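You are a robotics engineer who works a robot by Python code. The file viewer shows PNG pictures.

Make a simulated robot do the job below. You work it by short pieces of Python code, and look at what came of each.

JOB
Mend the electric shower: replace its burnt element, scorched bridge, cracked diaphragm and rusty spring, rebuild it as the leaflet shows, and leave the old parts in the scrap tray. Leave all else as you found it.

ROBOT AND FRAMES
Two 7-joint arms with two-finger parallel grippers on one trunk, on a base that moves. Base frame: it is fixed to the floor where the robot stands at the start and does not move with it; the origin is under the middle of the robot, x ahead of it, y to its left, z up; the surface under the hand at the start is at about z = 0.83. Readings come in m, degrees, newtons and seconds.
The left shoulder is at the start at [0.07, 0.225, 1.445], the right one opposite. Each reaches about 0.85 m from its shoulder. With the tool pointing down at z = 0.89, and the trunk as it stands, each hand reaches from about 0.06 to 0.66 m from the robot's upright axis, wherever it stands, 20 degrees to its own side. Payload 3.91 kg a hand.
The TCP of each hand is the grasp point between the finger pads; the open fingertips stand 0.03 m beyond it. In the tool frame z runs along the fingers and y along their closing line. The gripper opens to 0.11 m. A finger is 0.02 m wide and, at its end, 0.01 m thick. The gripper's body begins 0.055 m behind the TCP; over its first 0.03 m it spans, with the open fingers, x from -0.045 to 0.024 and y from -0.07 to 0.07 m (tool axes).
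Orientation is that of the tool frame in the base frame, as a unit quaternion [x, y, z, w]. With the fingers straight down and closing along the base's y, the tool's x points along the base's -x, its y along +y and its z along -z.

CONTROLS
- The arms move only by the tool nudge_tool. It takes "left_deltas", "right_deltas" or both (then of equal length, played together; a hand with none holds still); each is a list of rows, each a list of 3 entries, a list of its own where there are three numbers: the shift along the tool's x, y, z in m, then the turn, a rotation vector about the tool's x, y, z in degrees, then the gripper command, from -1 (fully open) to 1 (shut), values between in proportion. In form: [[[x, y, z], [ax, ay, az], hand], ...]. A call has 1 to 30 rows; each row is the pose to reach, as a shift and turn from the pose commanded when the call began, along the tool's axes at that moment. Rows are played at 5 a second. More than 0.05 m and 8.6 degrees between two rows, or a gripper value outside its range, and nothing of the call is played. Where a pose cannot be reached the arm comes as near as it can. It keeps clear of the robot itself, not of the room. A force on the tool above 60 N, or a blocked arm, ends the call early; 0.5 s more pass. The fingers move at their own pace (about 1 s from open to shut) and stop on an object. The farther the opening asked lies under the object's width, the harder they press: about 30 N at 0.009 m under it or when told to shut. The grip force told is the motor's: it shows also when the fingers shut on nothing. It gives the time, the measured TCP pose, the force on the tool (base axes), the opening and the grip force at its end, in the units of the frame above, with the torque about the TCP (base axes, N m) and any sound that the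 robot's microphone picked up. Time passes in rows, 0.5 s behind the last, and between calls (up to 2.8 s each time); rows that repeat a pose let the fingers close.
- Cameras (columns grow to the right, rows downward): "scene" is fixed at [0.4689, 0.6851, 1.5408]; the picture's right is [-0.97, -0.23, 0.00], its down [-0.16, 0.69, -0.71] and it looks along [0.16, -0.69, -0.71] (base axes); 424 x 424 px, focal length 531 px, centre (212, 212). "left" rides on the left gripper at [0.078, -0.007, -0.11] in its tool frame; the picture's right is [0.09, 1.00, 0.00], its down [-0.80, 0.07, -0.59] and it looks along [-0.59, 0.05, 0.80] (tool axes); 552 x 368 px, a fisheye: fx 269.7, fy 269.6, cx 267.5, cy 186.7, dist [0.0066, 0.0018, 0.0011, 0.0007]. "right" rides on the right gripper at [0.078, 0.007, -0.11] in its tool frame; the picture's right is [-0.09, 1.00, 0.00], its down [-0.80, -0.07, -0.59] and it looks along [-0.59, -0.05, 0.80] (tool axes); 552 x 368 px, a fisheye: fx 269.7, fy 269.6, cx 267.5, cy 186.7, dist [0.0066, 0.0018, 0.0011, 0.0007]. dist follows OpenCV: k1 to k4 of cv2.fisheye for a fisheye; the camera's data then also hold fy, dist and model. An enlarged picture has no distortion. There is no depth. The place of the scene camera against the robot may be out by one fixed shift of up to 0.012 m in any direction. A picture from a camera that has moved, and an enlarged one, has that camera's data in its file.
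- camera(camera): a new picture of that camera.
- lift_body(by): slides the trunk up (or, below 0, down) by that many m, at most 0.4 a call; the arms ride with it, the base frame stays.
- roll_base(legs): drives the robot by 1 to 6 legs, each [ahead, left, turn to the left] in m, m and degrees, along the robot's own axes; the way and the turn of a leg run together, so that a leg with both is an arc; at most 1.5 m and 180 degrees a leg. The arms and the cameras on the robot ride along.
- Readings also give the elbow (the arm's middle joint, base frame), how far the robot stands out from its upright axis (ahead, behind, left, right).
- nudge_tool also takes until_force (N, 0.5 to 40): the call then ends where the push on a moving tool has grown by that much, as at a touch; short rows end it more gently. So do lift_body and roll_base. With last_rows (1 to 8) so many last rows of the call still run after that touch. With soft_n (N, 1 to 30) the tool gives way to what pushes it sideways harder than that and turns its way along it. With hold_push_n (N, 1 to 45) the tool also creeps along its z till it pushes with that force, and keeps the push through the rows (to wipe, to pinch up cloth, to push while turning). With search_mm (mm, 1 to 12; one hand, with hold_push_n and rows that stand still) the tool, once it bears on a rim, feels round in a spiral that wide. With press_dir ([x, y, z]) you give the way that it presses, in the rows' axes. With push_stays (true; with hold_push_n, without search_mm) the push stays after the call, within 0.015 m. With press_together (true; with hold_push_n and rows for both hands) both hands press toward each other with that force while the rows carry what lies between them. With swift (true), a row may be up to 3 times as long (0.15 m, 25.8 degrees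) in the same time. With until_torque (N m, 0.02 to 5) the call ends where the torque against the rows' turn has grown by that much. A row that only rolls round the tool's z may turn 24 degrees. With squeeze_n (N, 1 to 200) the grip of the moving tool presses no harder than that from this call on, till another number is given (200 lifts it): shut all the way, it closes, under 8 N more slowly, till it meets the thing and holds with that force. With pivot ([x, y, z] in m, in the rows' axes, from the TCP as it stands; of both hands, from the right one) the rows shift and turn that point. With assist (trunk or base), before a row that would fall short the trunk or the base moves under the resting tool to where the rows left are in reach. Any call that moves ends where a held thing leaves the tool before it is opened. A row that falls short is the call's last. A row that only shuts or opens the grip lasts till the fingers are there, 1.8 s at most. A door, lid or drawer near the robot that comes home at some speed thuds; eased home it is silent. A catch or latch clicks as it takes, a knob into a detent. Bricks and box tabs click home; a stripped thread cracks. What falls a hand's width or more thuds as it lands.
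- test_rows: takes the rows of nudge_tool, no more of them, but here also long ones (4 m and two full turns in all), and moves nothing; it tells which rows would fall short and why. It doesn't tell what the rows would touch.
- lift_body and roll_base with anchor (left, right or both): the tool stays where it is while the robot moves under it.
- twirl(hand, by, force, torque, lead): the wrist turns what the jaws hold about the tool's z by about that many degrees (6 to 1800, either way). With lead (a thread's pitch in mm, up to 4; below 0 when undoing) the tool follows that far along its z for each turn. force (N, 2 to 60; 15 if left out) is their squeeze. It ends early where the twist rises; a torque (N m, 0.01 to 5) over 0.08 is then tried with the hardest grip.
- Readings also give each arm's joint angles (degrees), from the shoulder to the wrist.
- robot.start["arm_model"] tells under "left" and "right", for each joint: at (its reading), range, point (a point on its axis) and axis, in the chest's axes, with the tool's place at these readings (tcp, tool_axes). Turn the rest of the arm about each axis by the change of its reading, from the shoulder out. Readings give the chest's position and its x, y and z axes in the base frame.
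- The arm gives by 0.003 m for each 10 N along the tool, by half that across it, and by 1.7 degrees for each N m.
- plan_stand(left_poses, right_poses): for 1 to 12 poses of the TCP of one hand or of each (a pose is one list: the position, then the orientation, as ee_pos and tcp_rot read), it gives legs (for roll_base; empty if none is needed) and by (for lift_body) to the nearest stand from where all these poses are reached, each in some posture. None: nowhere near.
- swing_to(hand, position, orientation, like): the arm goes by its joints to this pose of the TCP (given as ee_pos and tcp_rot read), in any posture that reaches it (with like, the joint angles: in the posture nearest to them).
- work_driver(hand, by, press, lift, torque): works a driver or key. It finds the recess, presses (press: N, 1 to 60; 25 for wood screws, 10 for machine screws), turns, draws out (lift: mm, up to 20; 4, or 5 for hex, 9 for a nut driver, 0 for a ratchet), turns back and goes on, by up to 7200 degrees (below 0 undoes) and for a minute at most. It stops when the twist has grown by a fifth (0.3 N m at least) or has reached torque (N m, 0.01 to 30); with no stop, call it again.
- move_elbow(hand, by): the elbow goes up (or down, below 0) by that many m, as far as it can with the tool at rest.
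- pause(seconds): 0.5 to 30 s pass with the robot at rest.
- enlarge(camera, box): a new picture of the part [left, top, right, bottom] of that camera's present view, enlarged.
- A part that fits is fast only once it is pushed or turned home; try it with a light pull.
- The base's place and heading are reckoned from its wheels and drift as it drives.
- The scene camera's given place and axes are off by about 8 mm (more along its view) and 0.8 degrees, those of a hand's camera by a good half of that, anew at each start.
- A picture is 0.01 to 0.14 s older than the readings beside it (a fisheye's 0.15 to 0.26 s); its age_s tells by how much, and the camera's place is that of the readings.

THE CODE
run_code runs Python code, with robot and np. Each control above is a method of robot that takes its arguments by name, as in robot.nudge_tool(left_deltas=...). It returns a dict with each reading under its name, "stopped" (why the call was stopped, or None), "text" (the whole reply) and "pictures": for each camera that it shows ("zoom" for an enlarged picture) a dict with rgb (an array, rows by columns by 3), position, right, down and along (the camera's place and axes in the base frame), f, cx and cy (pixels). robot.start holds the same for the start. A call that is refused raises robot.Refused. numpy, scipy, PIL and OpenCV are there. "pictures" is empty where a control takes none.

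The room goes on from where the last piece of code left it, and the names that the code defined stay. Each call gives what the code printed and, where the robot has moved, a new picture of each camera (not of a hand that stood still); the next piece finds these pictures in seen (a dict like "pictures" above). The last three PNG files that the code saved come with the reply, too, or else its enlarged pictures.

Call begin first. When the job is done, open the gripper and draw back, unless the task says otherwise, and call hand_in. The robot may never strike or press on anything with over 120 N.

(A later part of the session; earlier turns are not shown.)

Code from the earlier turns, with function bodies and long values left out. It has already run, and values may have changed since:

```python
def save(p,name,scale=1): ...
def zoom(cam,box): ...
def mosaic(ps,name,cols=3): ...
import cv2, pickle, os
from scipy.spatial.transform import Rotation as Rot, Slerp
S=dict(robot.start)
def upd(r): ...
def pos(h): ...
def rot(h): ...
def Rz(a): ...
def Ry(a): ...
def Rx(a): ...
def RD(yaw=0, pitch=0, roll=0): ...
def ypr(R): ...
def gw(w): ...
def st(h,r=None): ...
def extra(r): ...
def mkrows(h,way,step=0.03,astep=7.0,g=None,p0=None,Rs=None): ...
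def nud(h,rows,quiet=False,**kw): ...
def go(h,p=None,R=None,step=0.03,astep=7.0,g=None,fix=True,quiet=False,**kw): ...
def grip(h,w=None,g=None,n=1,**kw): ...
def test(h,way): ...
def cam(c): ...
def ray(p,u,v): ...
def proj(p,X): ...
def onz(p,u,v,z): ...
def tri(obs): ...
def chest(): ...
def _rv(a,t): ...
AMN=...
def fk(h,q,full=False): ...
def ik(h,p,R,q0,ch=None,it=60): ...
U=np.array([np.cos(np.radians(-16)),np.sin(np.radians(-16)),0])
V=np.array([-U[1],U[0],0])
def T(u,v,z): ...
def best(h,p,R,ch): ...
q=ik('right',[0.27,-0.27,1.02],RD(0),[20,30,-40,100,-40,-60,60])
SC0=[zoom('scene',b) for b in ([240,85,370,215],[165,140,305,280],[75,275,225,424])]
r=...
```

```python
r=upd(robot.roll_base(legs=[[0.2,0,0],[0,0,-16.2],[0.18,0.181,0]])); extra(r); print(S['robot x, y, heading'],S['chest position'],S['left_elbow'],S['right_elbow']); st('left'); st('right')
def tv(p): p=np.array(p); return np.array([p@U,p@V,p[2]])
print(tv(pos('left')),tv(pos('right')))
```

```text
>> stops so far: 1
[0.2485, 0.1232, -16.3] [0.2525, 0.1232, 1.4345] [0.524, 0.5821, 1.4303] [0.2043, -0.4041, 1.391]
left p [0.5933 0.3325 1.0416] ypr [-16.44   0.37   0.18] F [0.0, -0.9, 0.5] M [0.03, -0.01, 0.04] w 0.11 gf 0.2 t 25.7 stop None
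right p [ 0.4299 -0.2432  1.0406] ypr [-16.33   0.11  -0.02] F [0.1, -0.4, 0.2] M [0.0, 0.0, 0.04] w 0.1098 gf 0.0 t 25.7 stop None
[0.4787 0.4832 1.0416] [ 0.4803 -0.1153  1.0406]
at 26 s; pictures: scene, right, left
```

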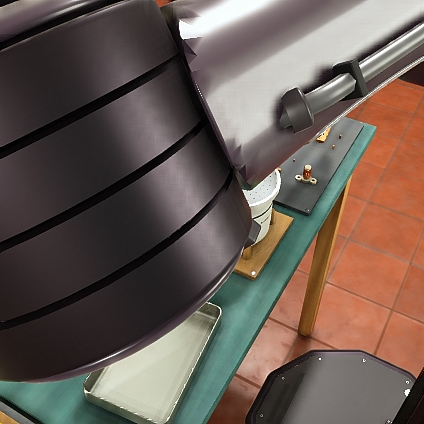

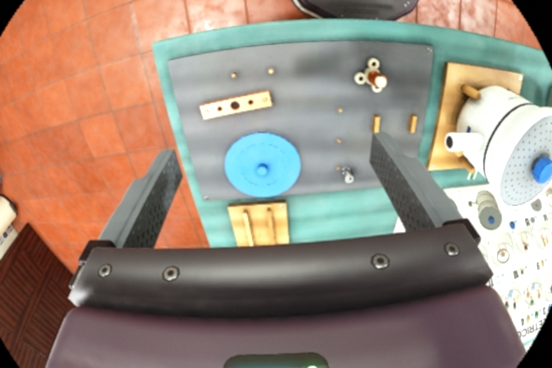

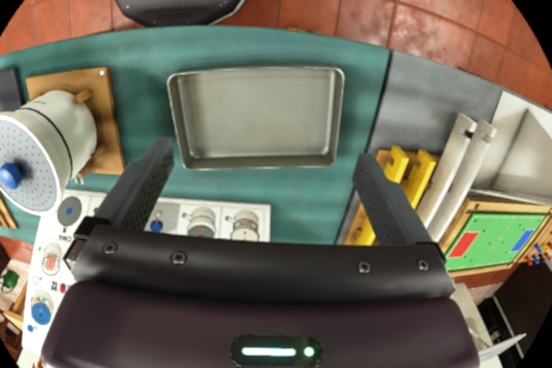

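```python
W=Rz(16)
def pos(h): return W@np.array(S[h+'_ee_pos'],float)
def rot(h): return W@Rot.from_quat(S[h+'_tcp_rot']).as_matrix()
def frc(h): return W@np.array(S[h+'_force'],float)
def mom(h): return W@np.array(S[h+'_moment'],float)
def chest(): return W@np.array(S['chest position']),W@np.array(S['chest axes']).T
def st(h,r=None):
    print(h,'p',pos(h),'ypr',np.round(ypr(rot(h)),2),'F',np.round(frc(h),1),'M',np.round(mom(h),2),'w',S[h+'_grip_width'],'gf',S[h+'_gripper_force'],'t',S['time_s'],('STOP '+str(S['stopped'])) if S.get('stopped') else '')
def extra(r):
    L=[l for l in r['text'].split('\n') if not any(l.startswith(k) for k in ('time_s','left_','right_','trunk travel','robot x','stands out','chest ','stops so far')) and 'joints allow a turn' not in l]
    if L: print('  >>',' | '.join(L))
CAL={'left':np.zeros(6),'right':np.zeros(6),'scene':np.zeros(6)}
def conv(p,c):
    p=dict(p)
    for k in('position','right','down','along'): p[k]=W@np.array(p[k],float)
    p['raw']={k:p[k].copy() for k in('position','right','down','along')}; p['cam']=c
    if c!='scene': p['tp']=pos(c); p['tR']=rot(c)
    return applycal(p,CAL[c])
def applycal(p,x):
    p=dict(p); A=np.stack([p['raw'][k] for k in('right','down','along')],1)
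    A=Rot.from_matrix(A).as_matrix()
    p['position']=p['raw']['position']+A@x[:3]; B=A@Rot.from_rotvec(x[3:6]).as_matrix()
    p['right'],p['down'],p['along']=B.T
    return p
def cam(c):
    r=robot.camera(camera=c); return conv(r['pictures'][c],c)
def zoom(c,box):
    r=robot.enlarge(camera=c,box=[int(round(v)) for v in box]); return conv(r['pictures']['zoom'],c)
def swing(h,p,R,like=None):
    kw={} if like is None else dict(like=list(map(float,like)))
    r=upd(robot.swing_to(hand=h,position=(W.T@np.array(p)).tolist(),orientation=Rot.from_matrix(W.T@R).as_quat().tolist(),**kw)); extra(r); st(h); return r
def jq(h): print(h,'q',S[h+'_joint angles'],'elbow',W@np.array(S[h+'_elbow']))
r=upd(robot.move_elbow(hand='left',by=-0.15)); extra(r); jq('left')
test('left',[([0.53,0.38,1.10],RD(0,-15))])
go('left',[0.53,0.38,1.10],RD(0,-15)); jq('left')
```

```text
>> left hand out of reach, approached as far as the arm can: row 1
left q [-4.1, 73.2, -19.9, 131.0, -83.3, -28.4, 131.7] elbow [0.2892 0.6973 1.3394]
every row is in reach
left p [0.5286 0.3809 1.1006] ypr [  0.23 -14.97  -0.02] F [ 0.3  1.  -0.1] M [ 0.02 -0.    0.  ] w 0.11 gf 0.0 t 32.2 
left q [68.8, 62.3, -87.7, 140.1, -82.8, -33.6, 165.8] elbow [0.4231 0.6656 1.377 ]
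at 32 s; pictures: scene, left
```

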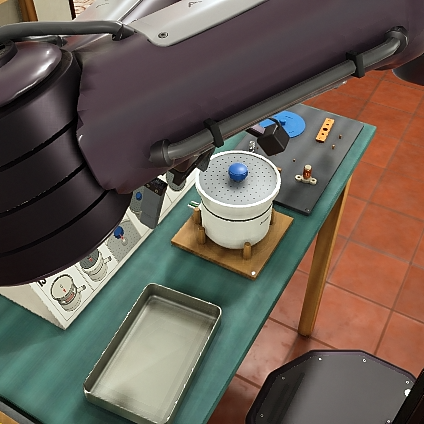

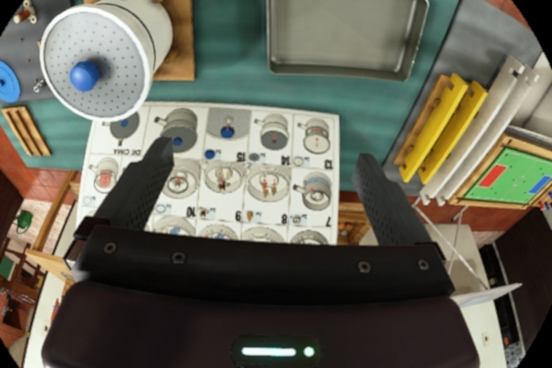

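```python
go('left',[0.58,0.38,1.11],RD(0,-32)); jq('left')
p=cam('left'); save(p,'c.png',2)
def fl(p): return p['rgb'][::-1,::-1]
```

```text
left p [0.5803 0.3794 1.1098] ypr [ -0.33 -32.24   0.17] F [-0.7  0.4  0. ] M [ 0.01 -0.02  0.04] w 0.11 gf 0.1 t 33.6 
left q [68.9, 65.2, -92.7, 139.2, -67.2, -52.5, 153.4] elbow [0.4113 0.6749 1.3822]
at 34 s; pictures: scene, left, c.png
```

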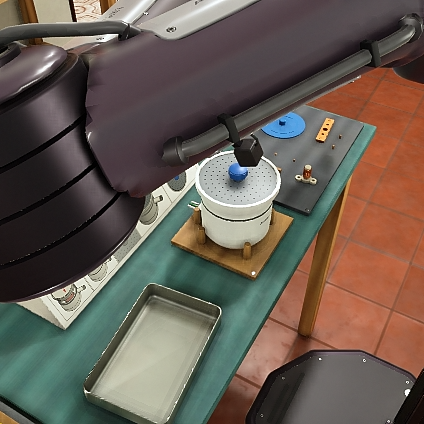

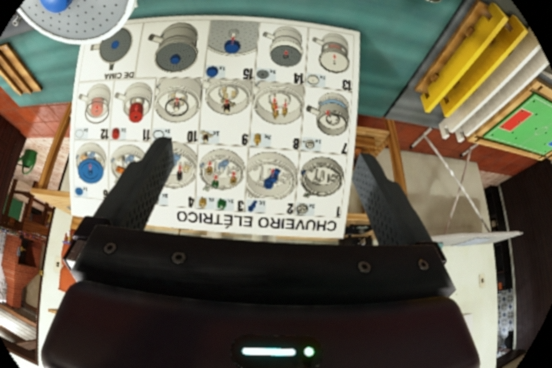

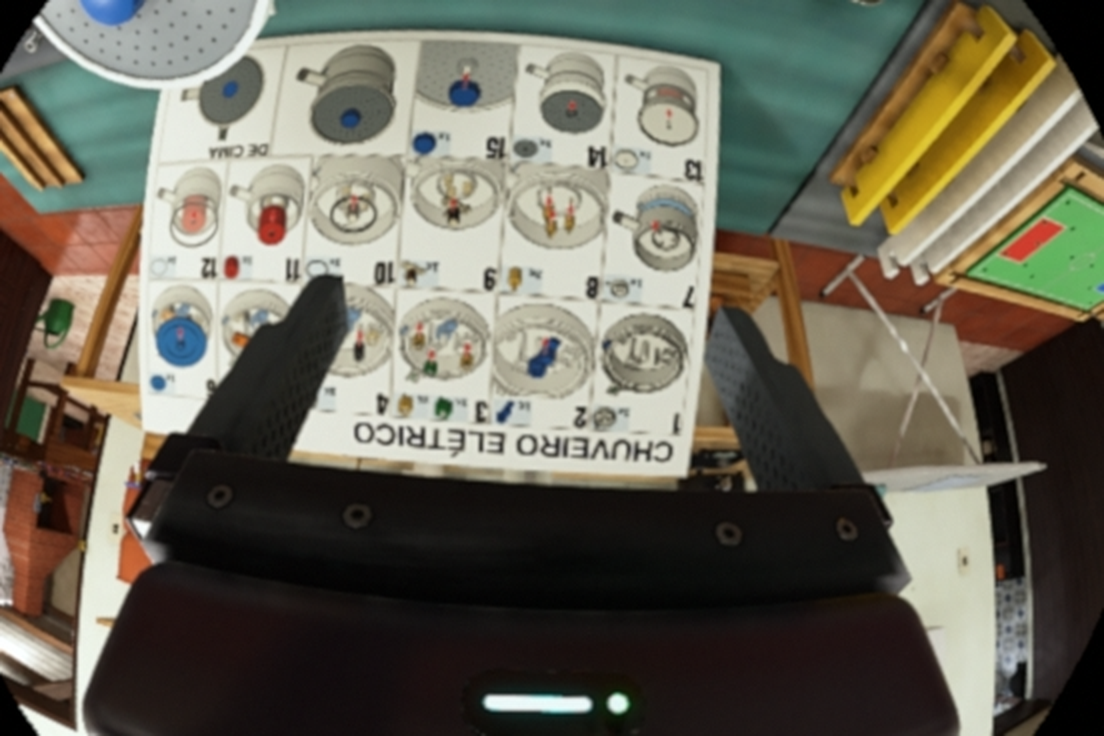

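```python
def zc(c,u,v,s):
    u=min(max(u,s/2),552-s/2) if c!='scene' else min(max(u,s/2),424-s/2)
    v=min(max(v,s/2),368-s/2) if c!='scene' else min(max(v,s/2),424-s/2)
    return zoom(c,[u-s/2,v-s/2,u+s/2,v+s/2])
mosaic([fl(zc('left',u,v,72)) for u,v in [(322,184),(272,184),(222,180),(180,176),(328,116),(278,112)]],'a.png')
mosaic([fl(zc('left',u,v,72)) for u,v in [(228,108),(180,108),(135,108),(98,108),(330,55),(282,52)]],'b.png')
mosaic([fl(zc('left',u,v,72)) for u,v in [(232,48),(175,48),(115,50),(92,170)]],'c.png',2)
```

```text
at 34 s; pictures: a.png, b.png, c.png
```

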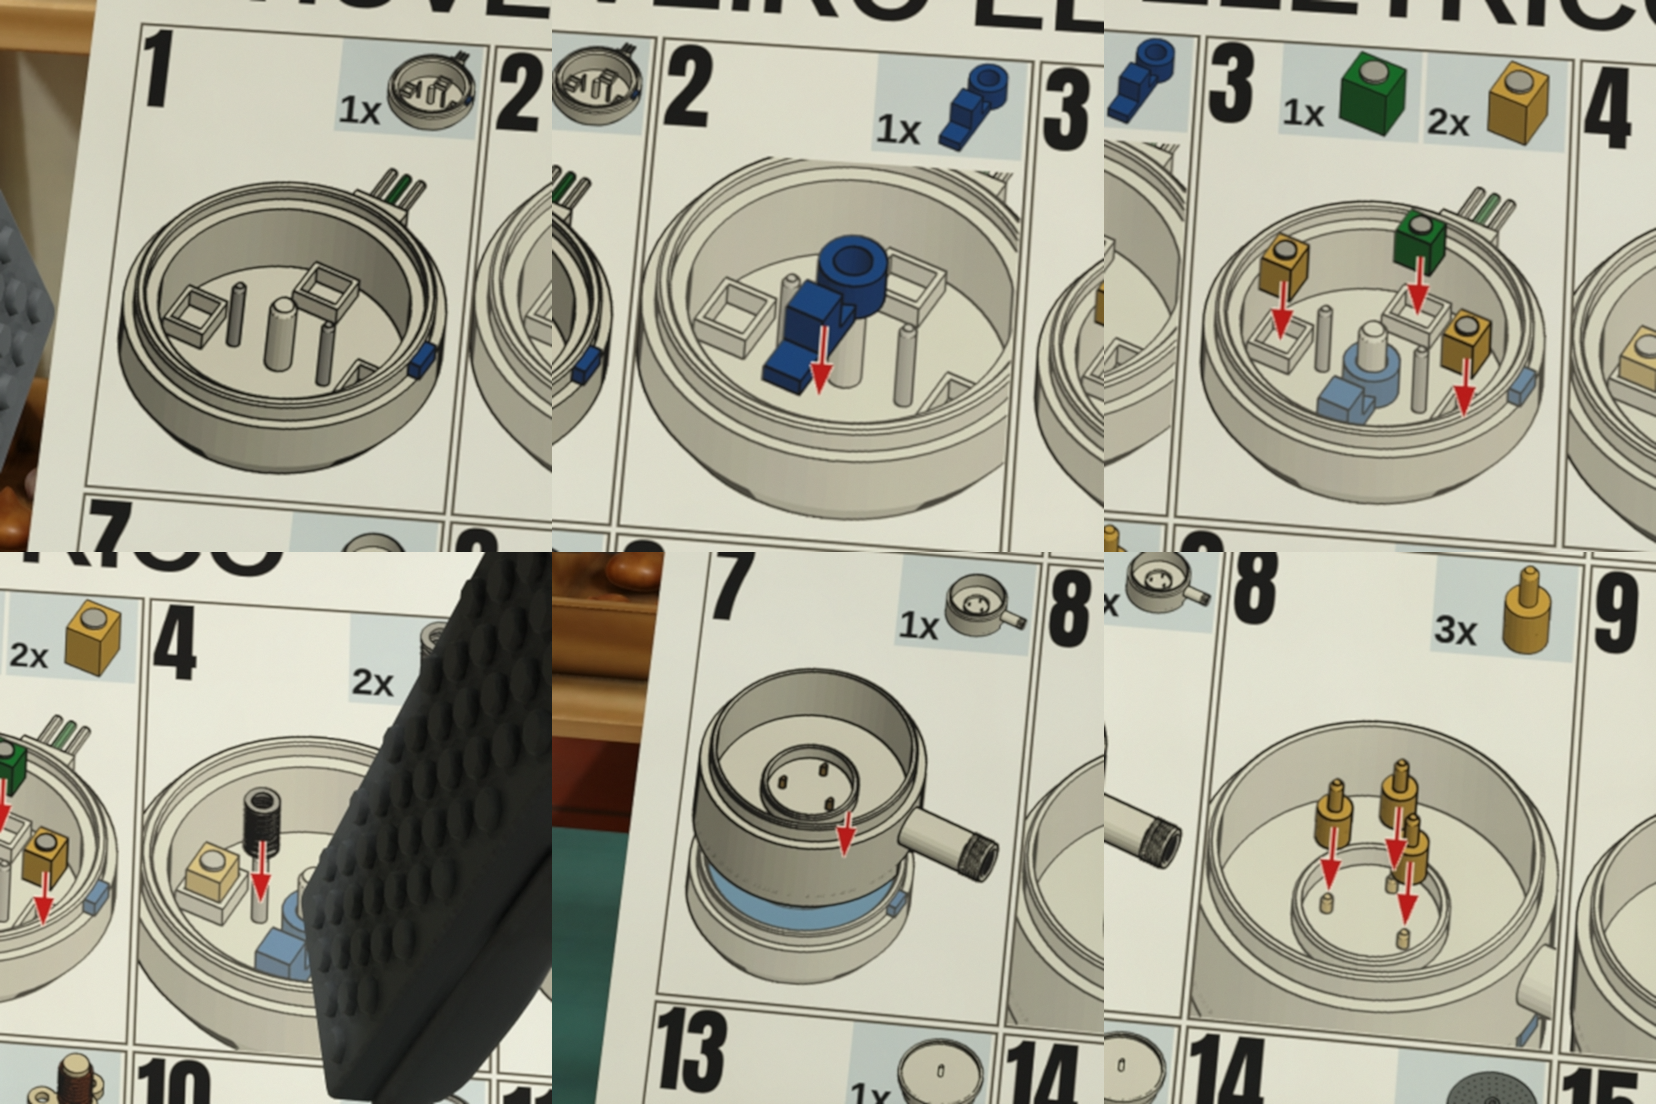

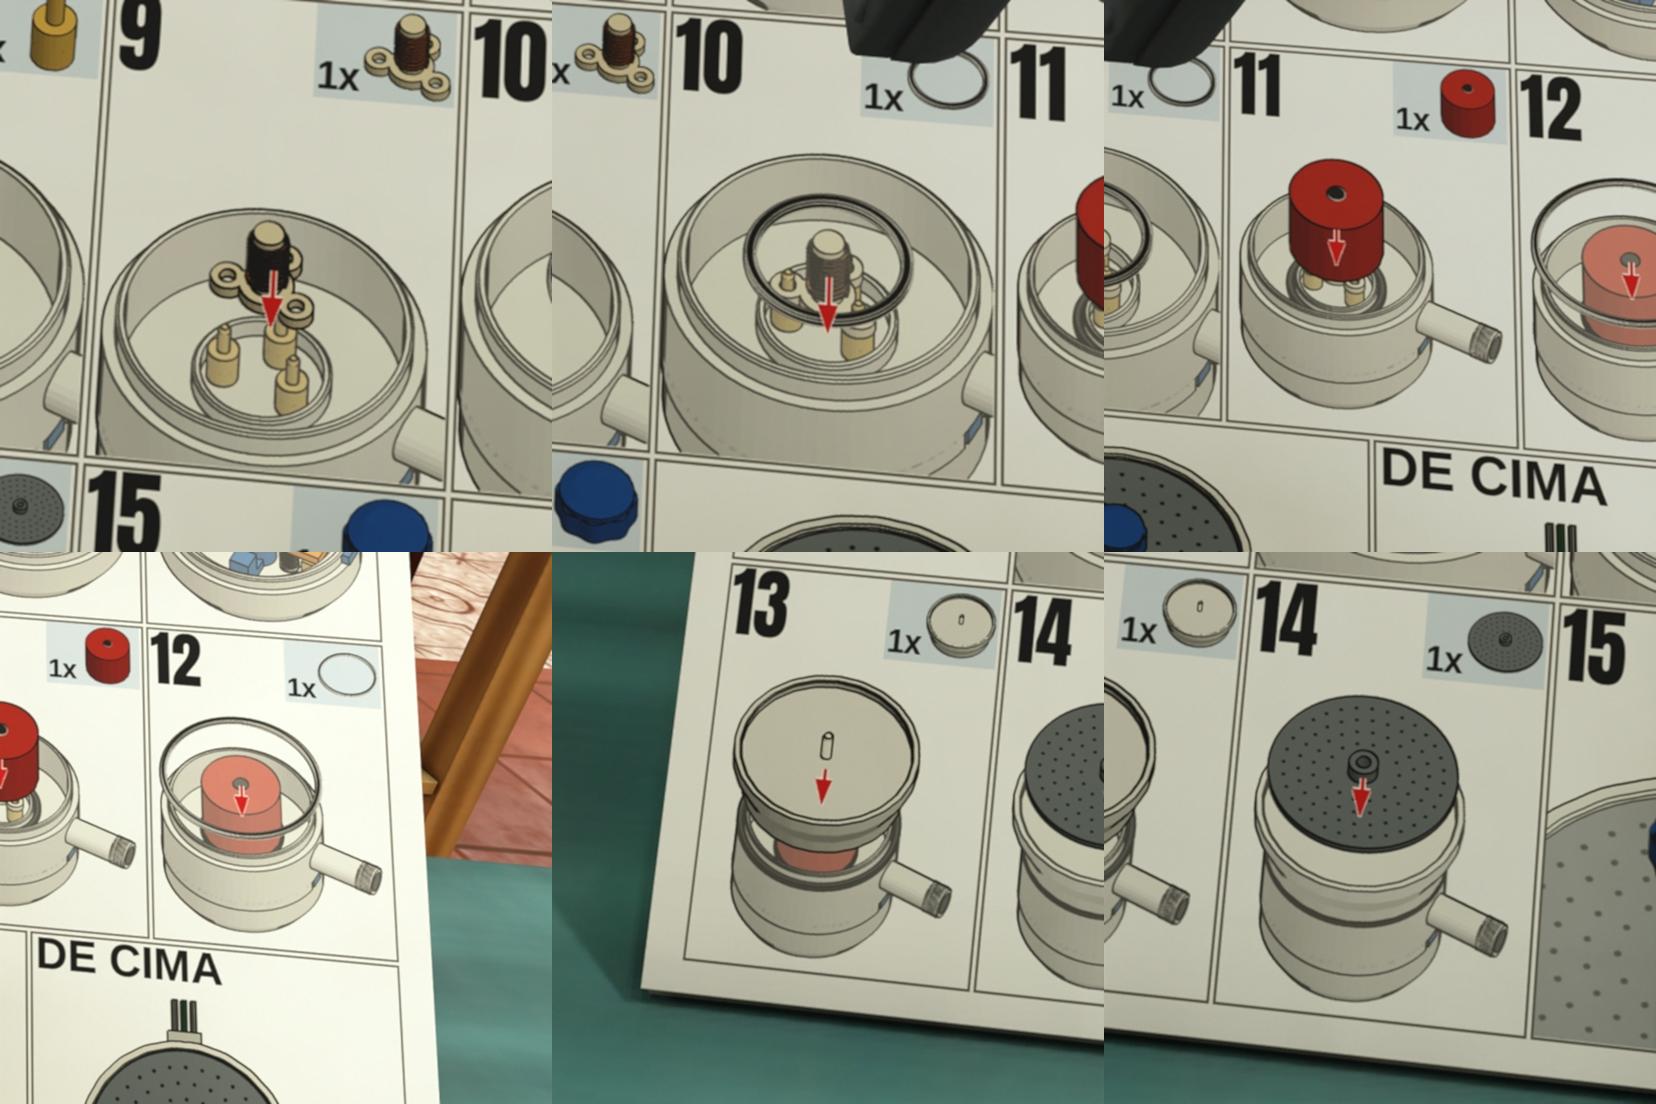

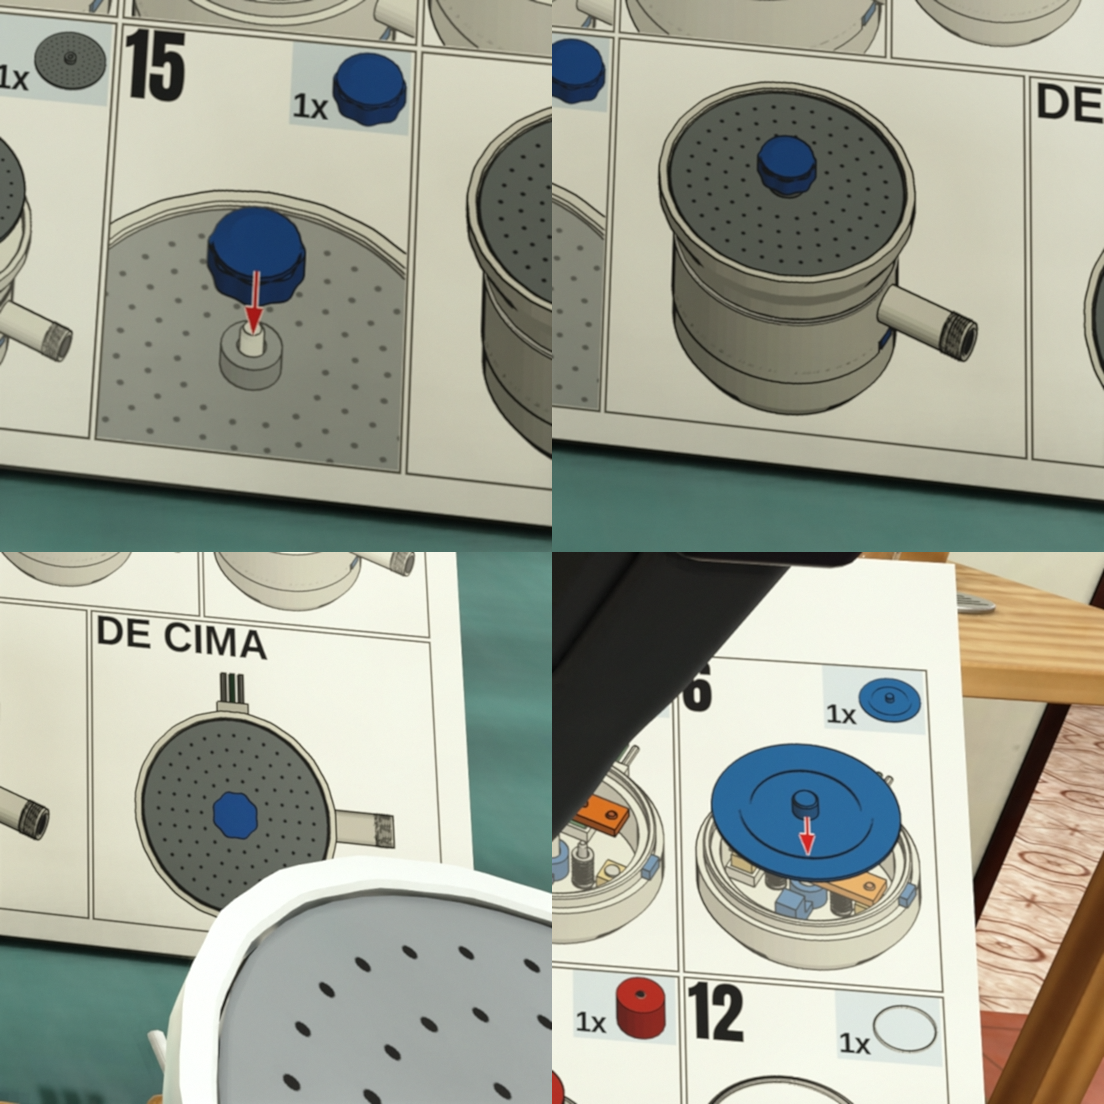

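```python
go('left',[0.48,0.46,1.03],RD(0,0)); jq('left')
go('right',[0.55,0.18,1.04],RD(0,0)); jq('right')
p=cam('right'); save(p,'a.png',2)
z=zc('right',268,125,230); save(z,'b.png',2)
```

```text
left p [0.481  0.4605 1.0311] ypr [ 0.13  0.21 -0.15] F [-0.4 -0.1  0.2] M [ 0.02 -0.03  0.  ] w 0.11 gf 0.1 t 36.1 
left q [61.8, 77.6, -94.9, 130.8, -67.9, -25.1, 139.0] elbow [0.3471 0.7    1.3933]
  >> right hand out of reach, approached as far as the arm can: row 9 (row 9: joint 5, 7 at its end (1 is at the shoulder); short by 0.019 m and 1.0 degrees)
right p [0.532  0.1096 1.0409] ypr [0.26 0.36 0.07] F [-0.2 -0.7 -0.3] M [0.02 0.02 0.03] w 0.1098 gf 0.1 t 38.5 
right q [69.1, 30.9, -94.3, 115.3, -83.6, -22.5, 173.3] elbow [ 0.5176 -0.1766  1.3378]
at 39 s; pictures: scene, right, left, a.png, b.png
```

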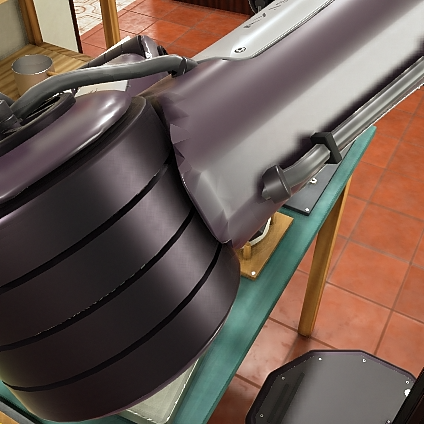

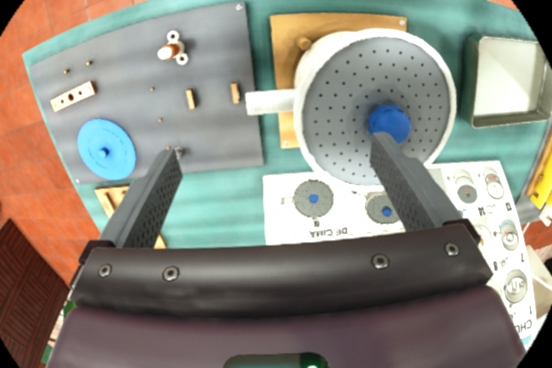

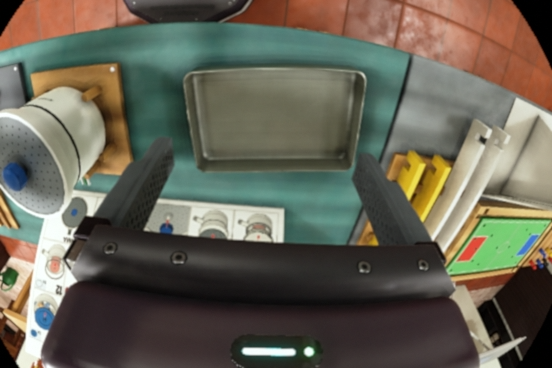

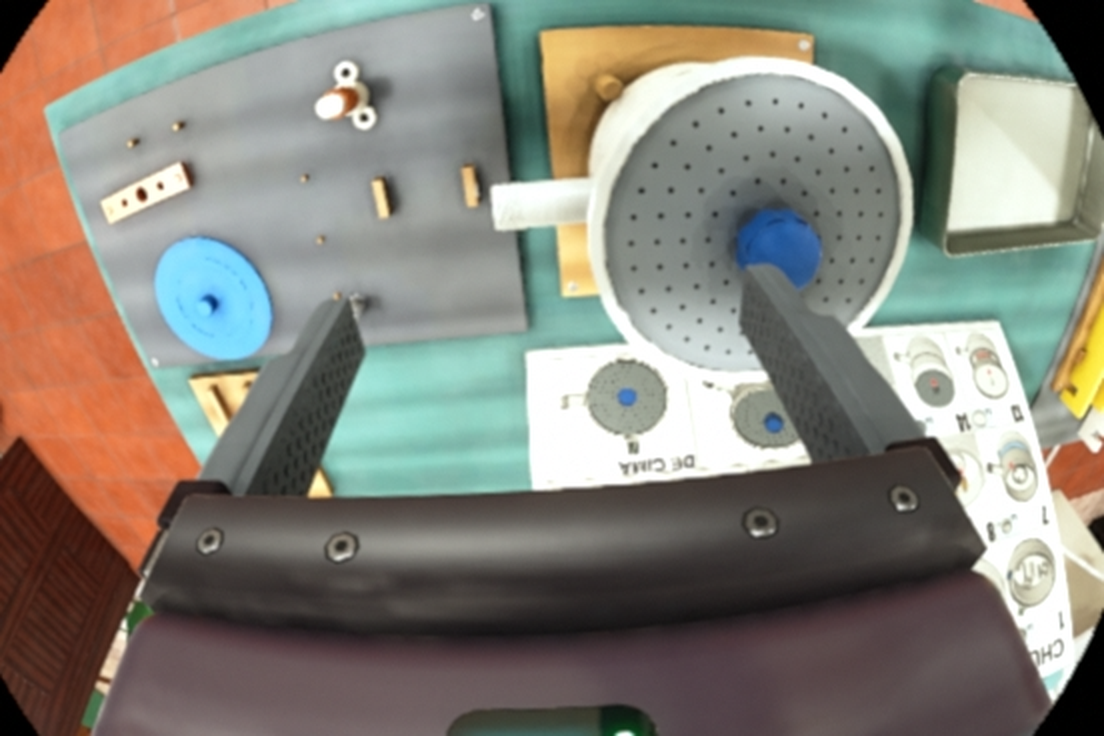

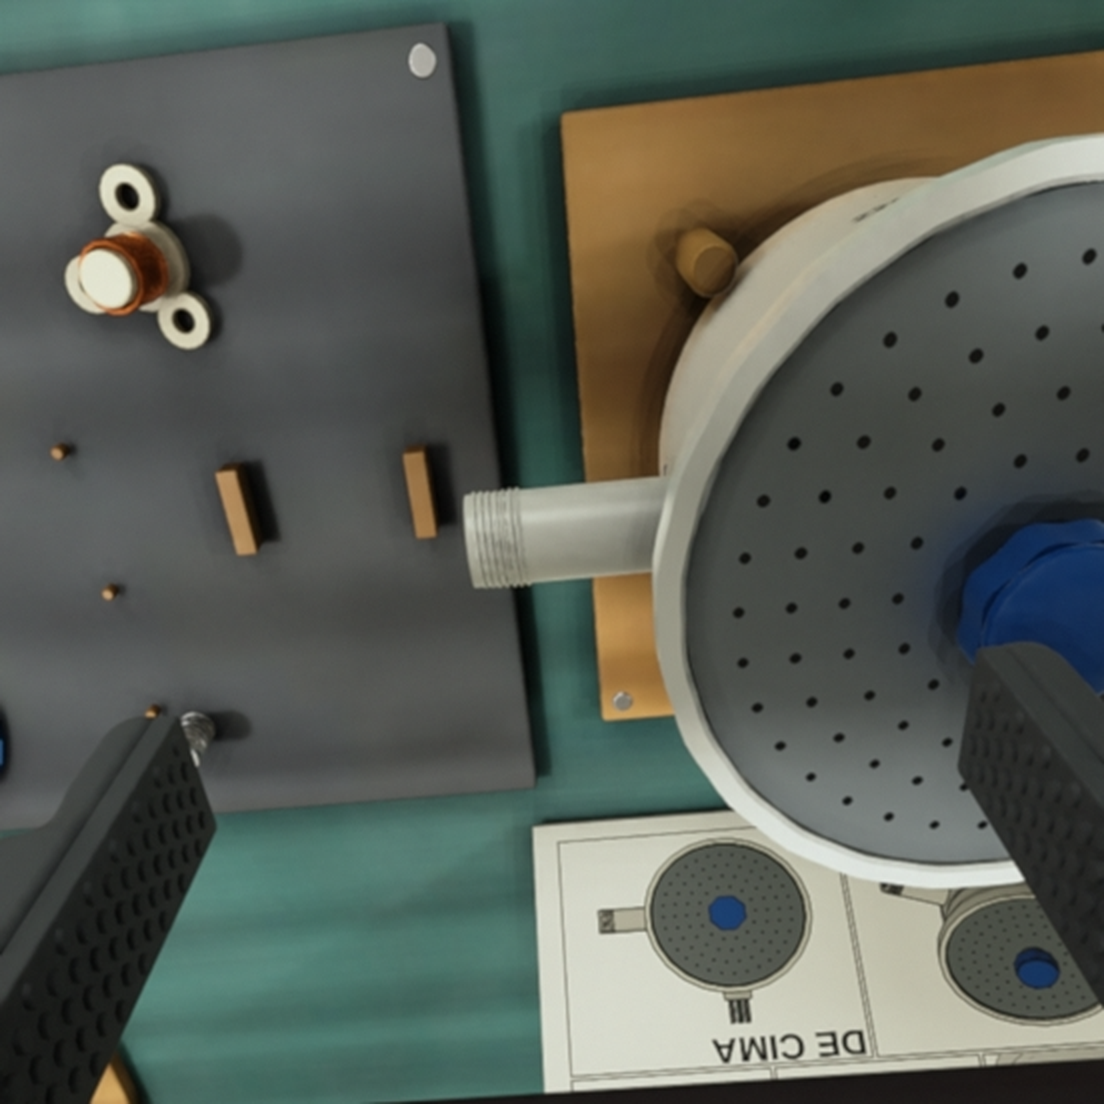

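```python
def manifold(h,p,R,ch=None):
    c,C=chest() if ch is None else ch
    pc=C.T@(np.array(p)-c); Rc=C.T@R; out=[]
    q=np.array([20,10,-30,90,-10,-80,40.])
    for q3 in range(0,-141,-15):
        q[2]=q3
        for k in range(40):
            a,b,pts,axs=fk(h,q,True); w=Rot.from_matrix(Rc@b.T).as_rotvec()
            e=np.r_[pc-a,0.3*w]; J=np.vstack([np.cross(axs,a-pts).T,0.3*axs.T]); J[:,2]=0
            dq=np.degrees(J.T@np.linalg.solve(J@J.T+1e-5*np.eye(6),e)); dq*=min(1,15/max(1e-9,np.abs(dq).max())); q+=dq
            if np.linalg.norm(e)<1e-5: break
        rg=AMN[h]['rg']; m=np.min(np.minimum(q-rg[:,0],rg[:,1]-q)[:6])
        print('   ',np.round(q),'err %.3f'%np.linalg.norm(e),'marg',round(m),'elbow',np.round(C@pts[3]+c,2))
print(chest()[0])
for z in (0.87,0.96,1.04):
    print(z); manifold('right',[0.55,0.18,z],RD(0))
```

```text
[0.2086 0.188  1.4339]
0.87
    [  21.  -22.    0.   32. -148. -130.  162.] err 0.000 marg -64 elbow [0.39 0.07 1.18]
    [  32.  -22.  -15.   12. -165. -132.  193.] err 0.000 marg -81 elbow [0.43 0.08 1.21]
    [  36.  -25.  -30.    0. -180. -136.  218.] err 0.004 marg -96 elbow [0.43 0.08 1.21]
    [  34.  -26.  -45.    3. -191. -137.  237.] err 0.002 marg -107 elbow [0.43 0.09 1.21]
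    [  34.  -28.  -60.   -3. -201. -145.  255.] err 0.000 marg -117 elbow [0.43 0.12 1.23]
    [  33.  -30.  -75.  -10. -208. -155.  268.] err 0.000 marg -124 elbow [0.42 0.13 1.23]
    [  31.  -31.  -90.  -14. -213. -165.  279.] err 0.000 marg -129 elbow [0.4  0.13 1.22]
    [  29.  -31. -105.  -17. -216. -175.  289.] err 0.000 marg -132 elbow [0.39 0.13 1.22]
    [  27.  -30. -120.  -19. -218. -186.  298.] err 0.000 marg -134 elbow [0.38 0.13 1.21]
    [  26.  -28. -135.  -20. -219. -196.  309.] err 0.000 marg -135 elbow [0.37 0.11 1.2 ]
0.96
    [  -1.  -27.    0.   84. -104. -118.  105.] err 0.000 marg -20 elbow [0.29 0.1  1.17]
    [  -2.  -13.  -15.   91.  -81. -103.   96.] err 0.000 marg 3 elbow [0.28 0.03 1.14]
    [ -5.  -1. -30. 100. -30. -96.  60.] err 0.000 marg 19 elbow [ 0.26 -0.02  1.13]
    [ -1.   5. -45. 100.  22. -96.  22.] err 0.000 marg 19 elbow [ 0.28 -0.05  1.13]
    [   9.    5.  -60.   93.   73. -101.  -14.] err 0.000 marg 11 elbow [ 0.33 -0.05  1.14]
    [  23.    6.  -75.   85.  100. -114.  -28.] err 0.000 marg -16 elbow [ 0.39 -0.05  1.16]
    [  34.    8.  -90.   82.  112. -127.  -27.] err 0.000 marg -28 elbow [ 0.44 -0.06  1.19]
    [  45.    7. -105.   79.  121. -140.  -23.] err 0.000 marg -37 elbow [ 0.48 -0.06  1.22]
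    [  55.    3. -120.   76.  129. -153.  -17.] err 0.000 marg -45 elbow [ 0.51 -0.04  1.25]
    [  63.   -3. -135.   73.  138. -165.  -10.] err 0.000 marg -54 elbow [ 0.53 -0.01  1.29]
1.04
    [  -9.  -38.    0.  102.  -89. -128.   82.] err 0.000 marg -15 elbow [0.26 0.15 1.2 ]
    [  -9.  -21.  -15.  107.  -61. -116.   71.] err 0.000 marg -1 elbow [0.25 0.07 1.16]
    [  -6.   -5.  -30.  111.  -23. -110.   51.] err 0.000 marg 5 elbow [ 0.26 -0.    1.14]
    [   2.    6.  -45.  111.   16. -109.   29.] err 0.000 marg 6 elbow [ 0.3  -0.05  1.13]
    [  13.   11.  -60.  108.   50. -113.   11.] err 0.000 marg 2 elbow [ 0.35 -0.08  1.15]
    [  27.   14.  -75.  104.   76. -121.   -1.] err 0.000 marg -6 elbow [ 0.41 -0.09  1.17]
    [  41.   15.  -90.  100.   95. -131.   -7.] err 0.000 marg -16 elbow [ 0.47 -0.1   1.21]
    [  54.   13. -105.   97.  109. -143.   -7.] err 0.000 marg -28 elbow [ 0.51 -0.09  1.26]
    [  67.    8. -120.   94.  122. -155.   -5.] err 0.000 marg -40 elbow [ 0.54 -0.06  1.31]
    [  78.   -1. -135.   91.  135. -167.    1.] err 0.000 marg -52 elbow [ 0.56 -0.02  1.36]
at 39 s; pictures: none, as the robot has not moved
```

```python
def ik5(h,p,R,q5,ch=None,q=None):
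    c,C=chest() if ch is None else ch
    pc=C.T@(np.array(p)-c); Rc=C.T@R
    q=np.array([10,10,-35,90,0,-80,40.]) if q is None else np.array(q,float); q[4]=q5
    for k in range(40):
        a,b,pts,axs=fk(h,q,True); w=Rot.from_matrix(Rc@b.T).as_rotvec()
        e=np.r_[pc-a,0.3*w]; J=np.vstack([np.cross(axs,a-pts).T,0.3*axs.T]); J[:,4]=0
        dq=np.degrees(J.T@np.linalg.solve(J@J.T+1e-5*np.eye(6),e)); dq*=min(1,15/max(1e-9,np.abs(dq).max())); q+=dq
        if np.linalg.norm(e)<1e-5: break
    return q,np.linalg.norm(e),C@pts[3]+c
def manifold(h,p,R,ch=None):
    q=None; rg=AMN[h]['rg']
    for q5 in (30,0,-30,-50,-65,-75,-82):
        q,e,el=ik5(h,p,R,q5,ch,q); m=np.min(np.minimum(q-rg[:,0],rg[:,1]-q)[:6])
        print('   ',np.round(q),'err %.3f'%e,'marg',round(m),'elbow',np.round(el,2))
for z in (0.87,0.96,1.04):
    print(z); manifold('right',[0.55,0.18,z],RD(0))
print('mat'); manifold('right',[0.5,-0.1,0.86],RD(0)); print('mat hi'); manifold('right',[0.5,-0.1,1.0],RD(0))
```

```text
0.87
    [ -5.  -3. -40.  83.  30. -80.  10.] err 0.000 marg 20 elbow [ 0.26 -0.01  1.13]
    [ -3.   2. -39.  85.   0. -81.  38.] err 0.000 marg 25 elbow [ 0.27 -0.04  1.13]
    [  2.   5. -38.  83. -30. -80.  67.] err 0.000 marg 28 elbow [ 0.3  -0.05  1.13]
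    [  8.   7. -41.  80. -50. -77.  89.] err 0.000 marg 30 elbow [ 0.33 -0.06  1.14]
    [ 19.  11. -53.  76. -65. -67. 113.] err 0.000 marg 19 elbow [ 0.38 -0.08  1.16]
    [ 20.  13. -53.  74. -75. -66. 123.] err 0.064 marg 9 elbow [ 0.42 -0.1   1.18]
    [ 19.  14. -53.  73. -82. -65. 129.] err 0.112 marg 2 elbow [ 0.34 -0.08  1.14]
0.96
    [ -0.   5. -47. 100.  30. -96.  17.] err 0.000 marg 19 elbow [ 0.28 -0.05  1.13]
    [ -4.   3. -39. 101.   0. -96.  38.] err 0.000 marg 19 elbow [ 0.27 -0.04  1.13]
    [ -5.  -1. -30. 100. -30. -96.  59.] err 0.000 marg 19 elbow [ 0.26 -0.02  1.13]
    [ -4.  -4. -25.  97. -50. -98.  74.] err 0.000 marg 17 elbow [ 0.27 -0.01  1.14]
    [  -3.   -8.  -20.   94.  -65. -100.   84.] err 0.000 marg 15 elbow [0.27 0.01 1.14]
    [  -3.  -11.  -17.   92.  -75. -102.   91.] err 0.000 marg 9 elbow [0.28 0.02 1.14]
    [  -2.  -13.  -15.   91.  -82. -103.   96.] err 0.000 marg 2 elbow [0.28 0.03 1.14]
1.04
    [   6.    8.  -51.  110.   30. -110.   22.] err 0.000 marg 5 elbow [ 0.32 -0.07  1.14]
    [  -2.    2.  -39.  111.    0. -109.   38.] err 0.000 marg 6 elbow [ 0.28 -0.04  1.13]
    [  -7.   -8.  -27.  110.  -30. -110.   55.] err 0.000 marg 5 elbow [0.26 0.01 1.14]
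    [  -9.  -16.  -20.  108.  -50. -113.   65.] err 0.000 marg 2 elbow [0.25 0.05 1.15]
    [  -9.  -23.  -13.  106.  -65. -117.   73.] err 0.000 marg -2 elbow [0.25 0.08 1.16]
    [  -9.  -28.   -9.  104.  -75. -120.   77.] err 0.000 marg -5 elbow [0.25 0.11 1.17]
    [  -9.  -33.   -5.  103.  -82. -124.   80.] err 0.000 marg -10 elbow [0.25 0.13 1.18]
mat
    [-21. -14.  14. 100.  30. -75. -47.] err 0.000 marg 9 elbow [0.19 0.03 1.15]
    [-24.  -6.  13. 102.   0. -76. -15.] err 0.000 marg 17 elbow [ 0.17 -0.01  1.15]
    [-24.   2.  14. 100. -30. -75.  17.] err 0.000 marg 25 elbow [ 0.17 -0.05  1.15]
    [-22.  13.   9.  98. -50. -70.  44.] err 0.000 marg 34 elbow [ 0.18 -0.11  1.16]
    [-20.  31.  -4.  96. -65. -58.  75.] err 0.048 marg 19 elbow [ 0.18 -0.13  1.16]
    [-23.  25.   3.  95. -75. -62.  77.] err 0.106 marg 9 elbow [ 0.17 -0.1   1.16]
    [-24.  20.   7.  94. -82. -66.  78.] err 0.131 marg 2 elbow [ 0.17 -0.07  1.15]
mat hi
    [-28.   4.   3. 125.  30. -99. -31.] err 0.000 marg 16 elbow [ 0.15 -0.06  1.16]
    [-27.  -7.  13. 126.   0. -98. -15.] err 0.000 marg 16 elbow [ 0.15 -0.01  1.16]
    [-23. -16.  24. 125. -30. -99.   1.] err 0.000 marg 7 elbow [0.18 0.04 1.16]
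    [ -17.  -22.   33.  124.  -50. -101.   11.] err 0.000 marg 1 elbow [0.21 0.07 1.16]
    [ -11.  -27.   41.  122.  -65. -104.   18.] err 0.000 marg -4 elbow [0.24 0.09 1.16]
    [  -6.  -30.   47.  121.  -75. -106.   22.] err 0.000 marg -7 elbow [0.26 0.1  1.17]
    [  -2.  -33.   52.  120.  -82. -108.   24.] err 0.000 marg -10 elbow [0.28 0.11 1.17]
at 39 s; pictures: none, as the robot has not moved
```

```python
go('right',[0.53,0.10,1.04],RD(90,0)); jq('right')
go('right',[0.555,0.18,1.03],RD(90,0)); jq('right')
def zat(c,X,s,p=None):
    p=cam(c) if p is None else p
    u,v=proj(p,X); return zc(c,u,v,s)
z=zat('right',[0.553,0.18,0.95],220); save(z,'a.png',2); print({k:v for k,v in z.items() if k in('f','cx','cy','position','along')})
```

```text
right p [0.5299 0.0997 1.0384] ypr [89.99  0.14 -0.18] F [-0.4 -0.7  0. ] M [ 0.02  0.04 -0.01] w 0.1098 gf 0.1 t 42.6 
right q [87.4, 27.4, -115.8, 118.5, -67.0, -15.0, 88.3] elbow [ 0.5438 -0.1629  1.4191]
right p [0.5542 0.1795 1.0291] ypr [89.9  -0.09 -0.07] F [-0.3  0.1  0.5] M [-0.02 -0.01  0.03] w 0.1098 gf 0.1 t 44.2 
right q [83.8, 12.7, -111.7, 104.2, -68.7, -11.6, 90.1] elbow [ 0.5673 -0.0873  1.3983]
{'position': array([0.5474, 0.1029, 1.14  ]), 'along': array([ 0.0536,  0.5932, -0.8033]), 'f': 539.6, 'cx': 271.6, 'cy': 454.2}
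at 44 s; pictures: scene, right, a.png
```

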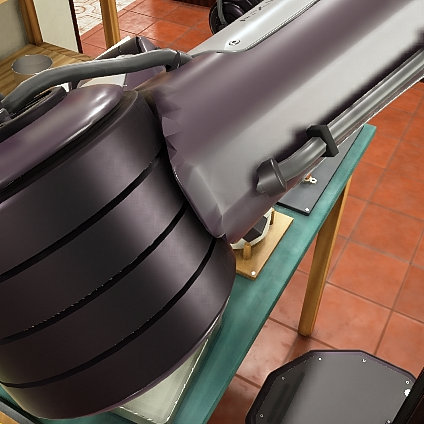

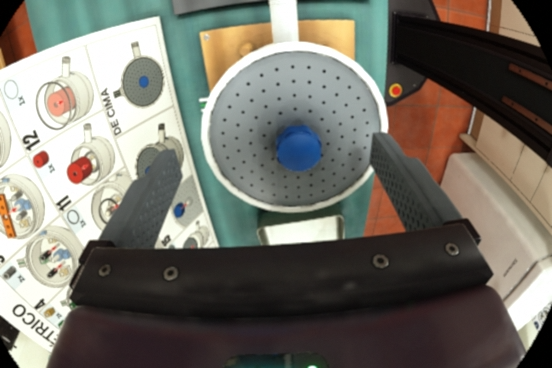

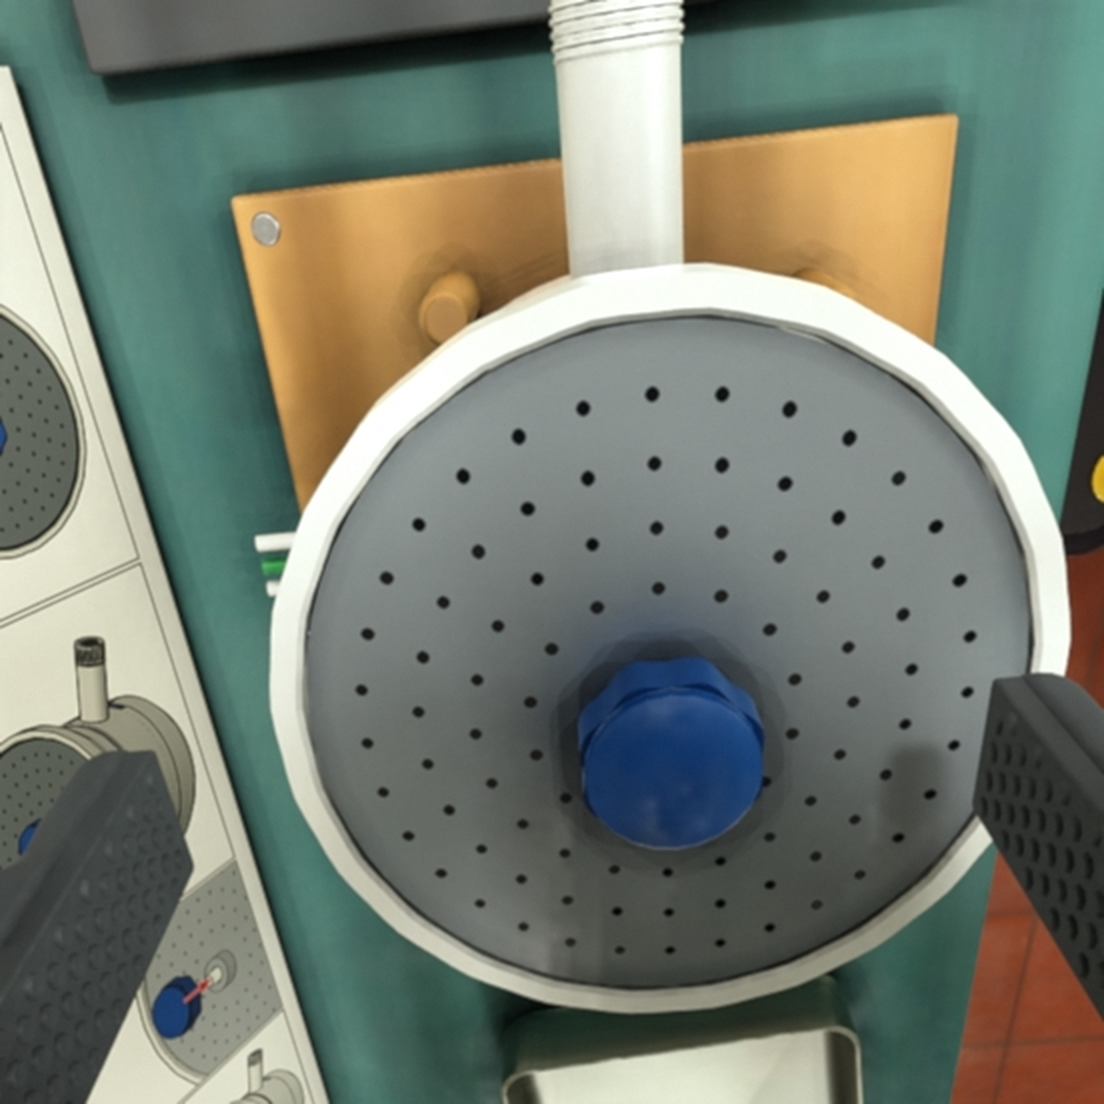

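```python
CP={'right':np.array([0.078,0.007,-0.11]),'left':np.array([0.078,-0.007,-0.11])}
def viewpose(h,X,R,d,ang=24):
    dt=np.array([-np.sin(np.radians(ang)),0,np.cos(np.radians(ang))])
    return np.array(X)-R@(dt*d+CP[h])
def lowest(p,R,w=0.11):
    pts=[(x,y,0.03) for x in(-.01,.01) for y in(-w/2-.01,w/2+.01)]+[(x,y,-0.055) for x in(-.045,.024) for y in(-.07,.07)]
    return min((p+R@np.array(a))[2] for a in pts)
SH=np.array([0.545,0.18,0.95])
VR=[z]
for yaw,pit,rol,d in [(90,20,0,0.21),(90,-12,0,0.22),(90,0,0,0.27),(60,0,0,0.21),(35,10,0,0.22),(60,15,12,0.23),(90,0,14,0.23),(120,0,0,0.21),(150,0,0,0.22),(125,15,-12,0.23),(90,0,-14,0.23),(90,0,0,0.20)]:
    R=RD(yaw,pit,rol); p=viewpose('right',SH,R,d)
    while lowest(p,R)<0.995: d+=0.005; p=viewpose('right',SH,R,d)
    r=go('right',p,R,fix=False)
    if r['stopped']: break
    VR.append(zat('right',SH,min(230,int(215*0.205/d))))
jq('right')
mosaic([cv2.resize(v['rgb'],(276,276)) for v in VR],'a.png',5)
```

```text
right p [0.5511 0.2014 1.0299] ypr [90.41 20.32  0.1 ] F [ 0.2  0.8 -0.6] M [ 0.   -0.01  0.02] w 0.1098 gf 0.1 t 45.3 
right p [0.5529 0.151  1.0373] ypr [ 89.95 -11.95   0.21] F [-0.7  1.1  0.5] M [ 0.   -0.01  0.01] w 0.1098 gf 0.0 t 46.8 
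right p [0.5499 0.1472 1.0881] ypr [89.58 -0.11 -0.23] F [ 1.1 -0.8  0.5] M [ 0.02 -0.01 -0.01] w 0.1098 gf 0.0 t 47.8 
right p [0.5478 0.1715 1.0305] ypr [60.16  0.06  0.15] F [1.  0.5 0.9] M [-0.02  0.    0.02] w 0.1098 gf 0.1 t 49.3 
right p [0.5533 0.1769 1.0419] ypr [34.96 10.25 -0.03] F [ 0.1 -0.6  0.1] M [-0.01 -0.01  0.  ] w 0.1098 gf 0.0 t 50.7 
right p [0.5718 0.1742 1.0471] ypr [60.22 14.57 12.05] F [-0.1 -0.1  0.9] M [-0.04  0.02 -0.02] w 0.1098 gf 0.1 t 52.1 
right p [0.5776 0.1641 1.0454] ypr [90.06  0.19 13.67] F [-0.5 -0.2 -0.4] M [-0.   -0.03 -0.02] w 0.1098 gf 0.1 t 53.6 
right p [0.554  0.1765 1.0322] ypr [120.06  -0.25   0.05] F [-0.5 -0.8 -0.5] M [ 0.03 -0.   -0.03] w 0.1098 gf 0.1 t 55.1 
right p [0.5589 0.1808 1.0416] ypr [149.69  -0.12   0.3 ] F [ 0.9 -0.1  1. ] M [-0.03  0.02  0.  ] w 0.1098 gf 0.0 t 56.6 
right p [0.5278 0.1814 1.0495] ypr [124.87  14.96 -12.28] F [1.1 0.3 0.5] M [ 0.03 -0.03 -0.01] w 0.1098 gf 0.0 t 58.2 
right p [0.5261 0.1624 1.0492] ypr [ 90.36   0.05 -13.94] F [-0.1 -1.4  0.8] M [-0.01  0.02  0.03] w 0.1098 gf 0.1 t 59.8 
right p [0.5522 0.1778 1.0257] ypr [89.99  0.    0.  ] F [ 0.8 -0.2 -0.4] M [ 0.02 -0.03 -0.03] w 0.1098 gf 0.0 t 60.6 
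right q [96.9, 6.5, -124.9, 107.4, -55.4, -3.2, 97.6] elbow [ 0.5726 -0.0607  1.4542]
at 61 s; pictures: scene, right, a.png
```

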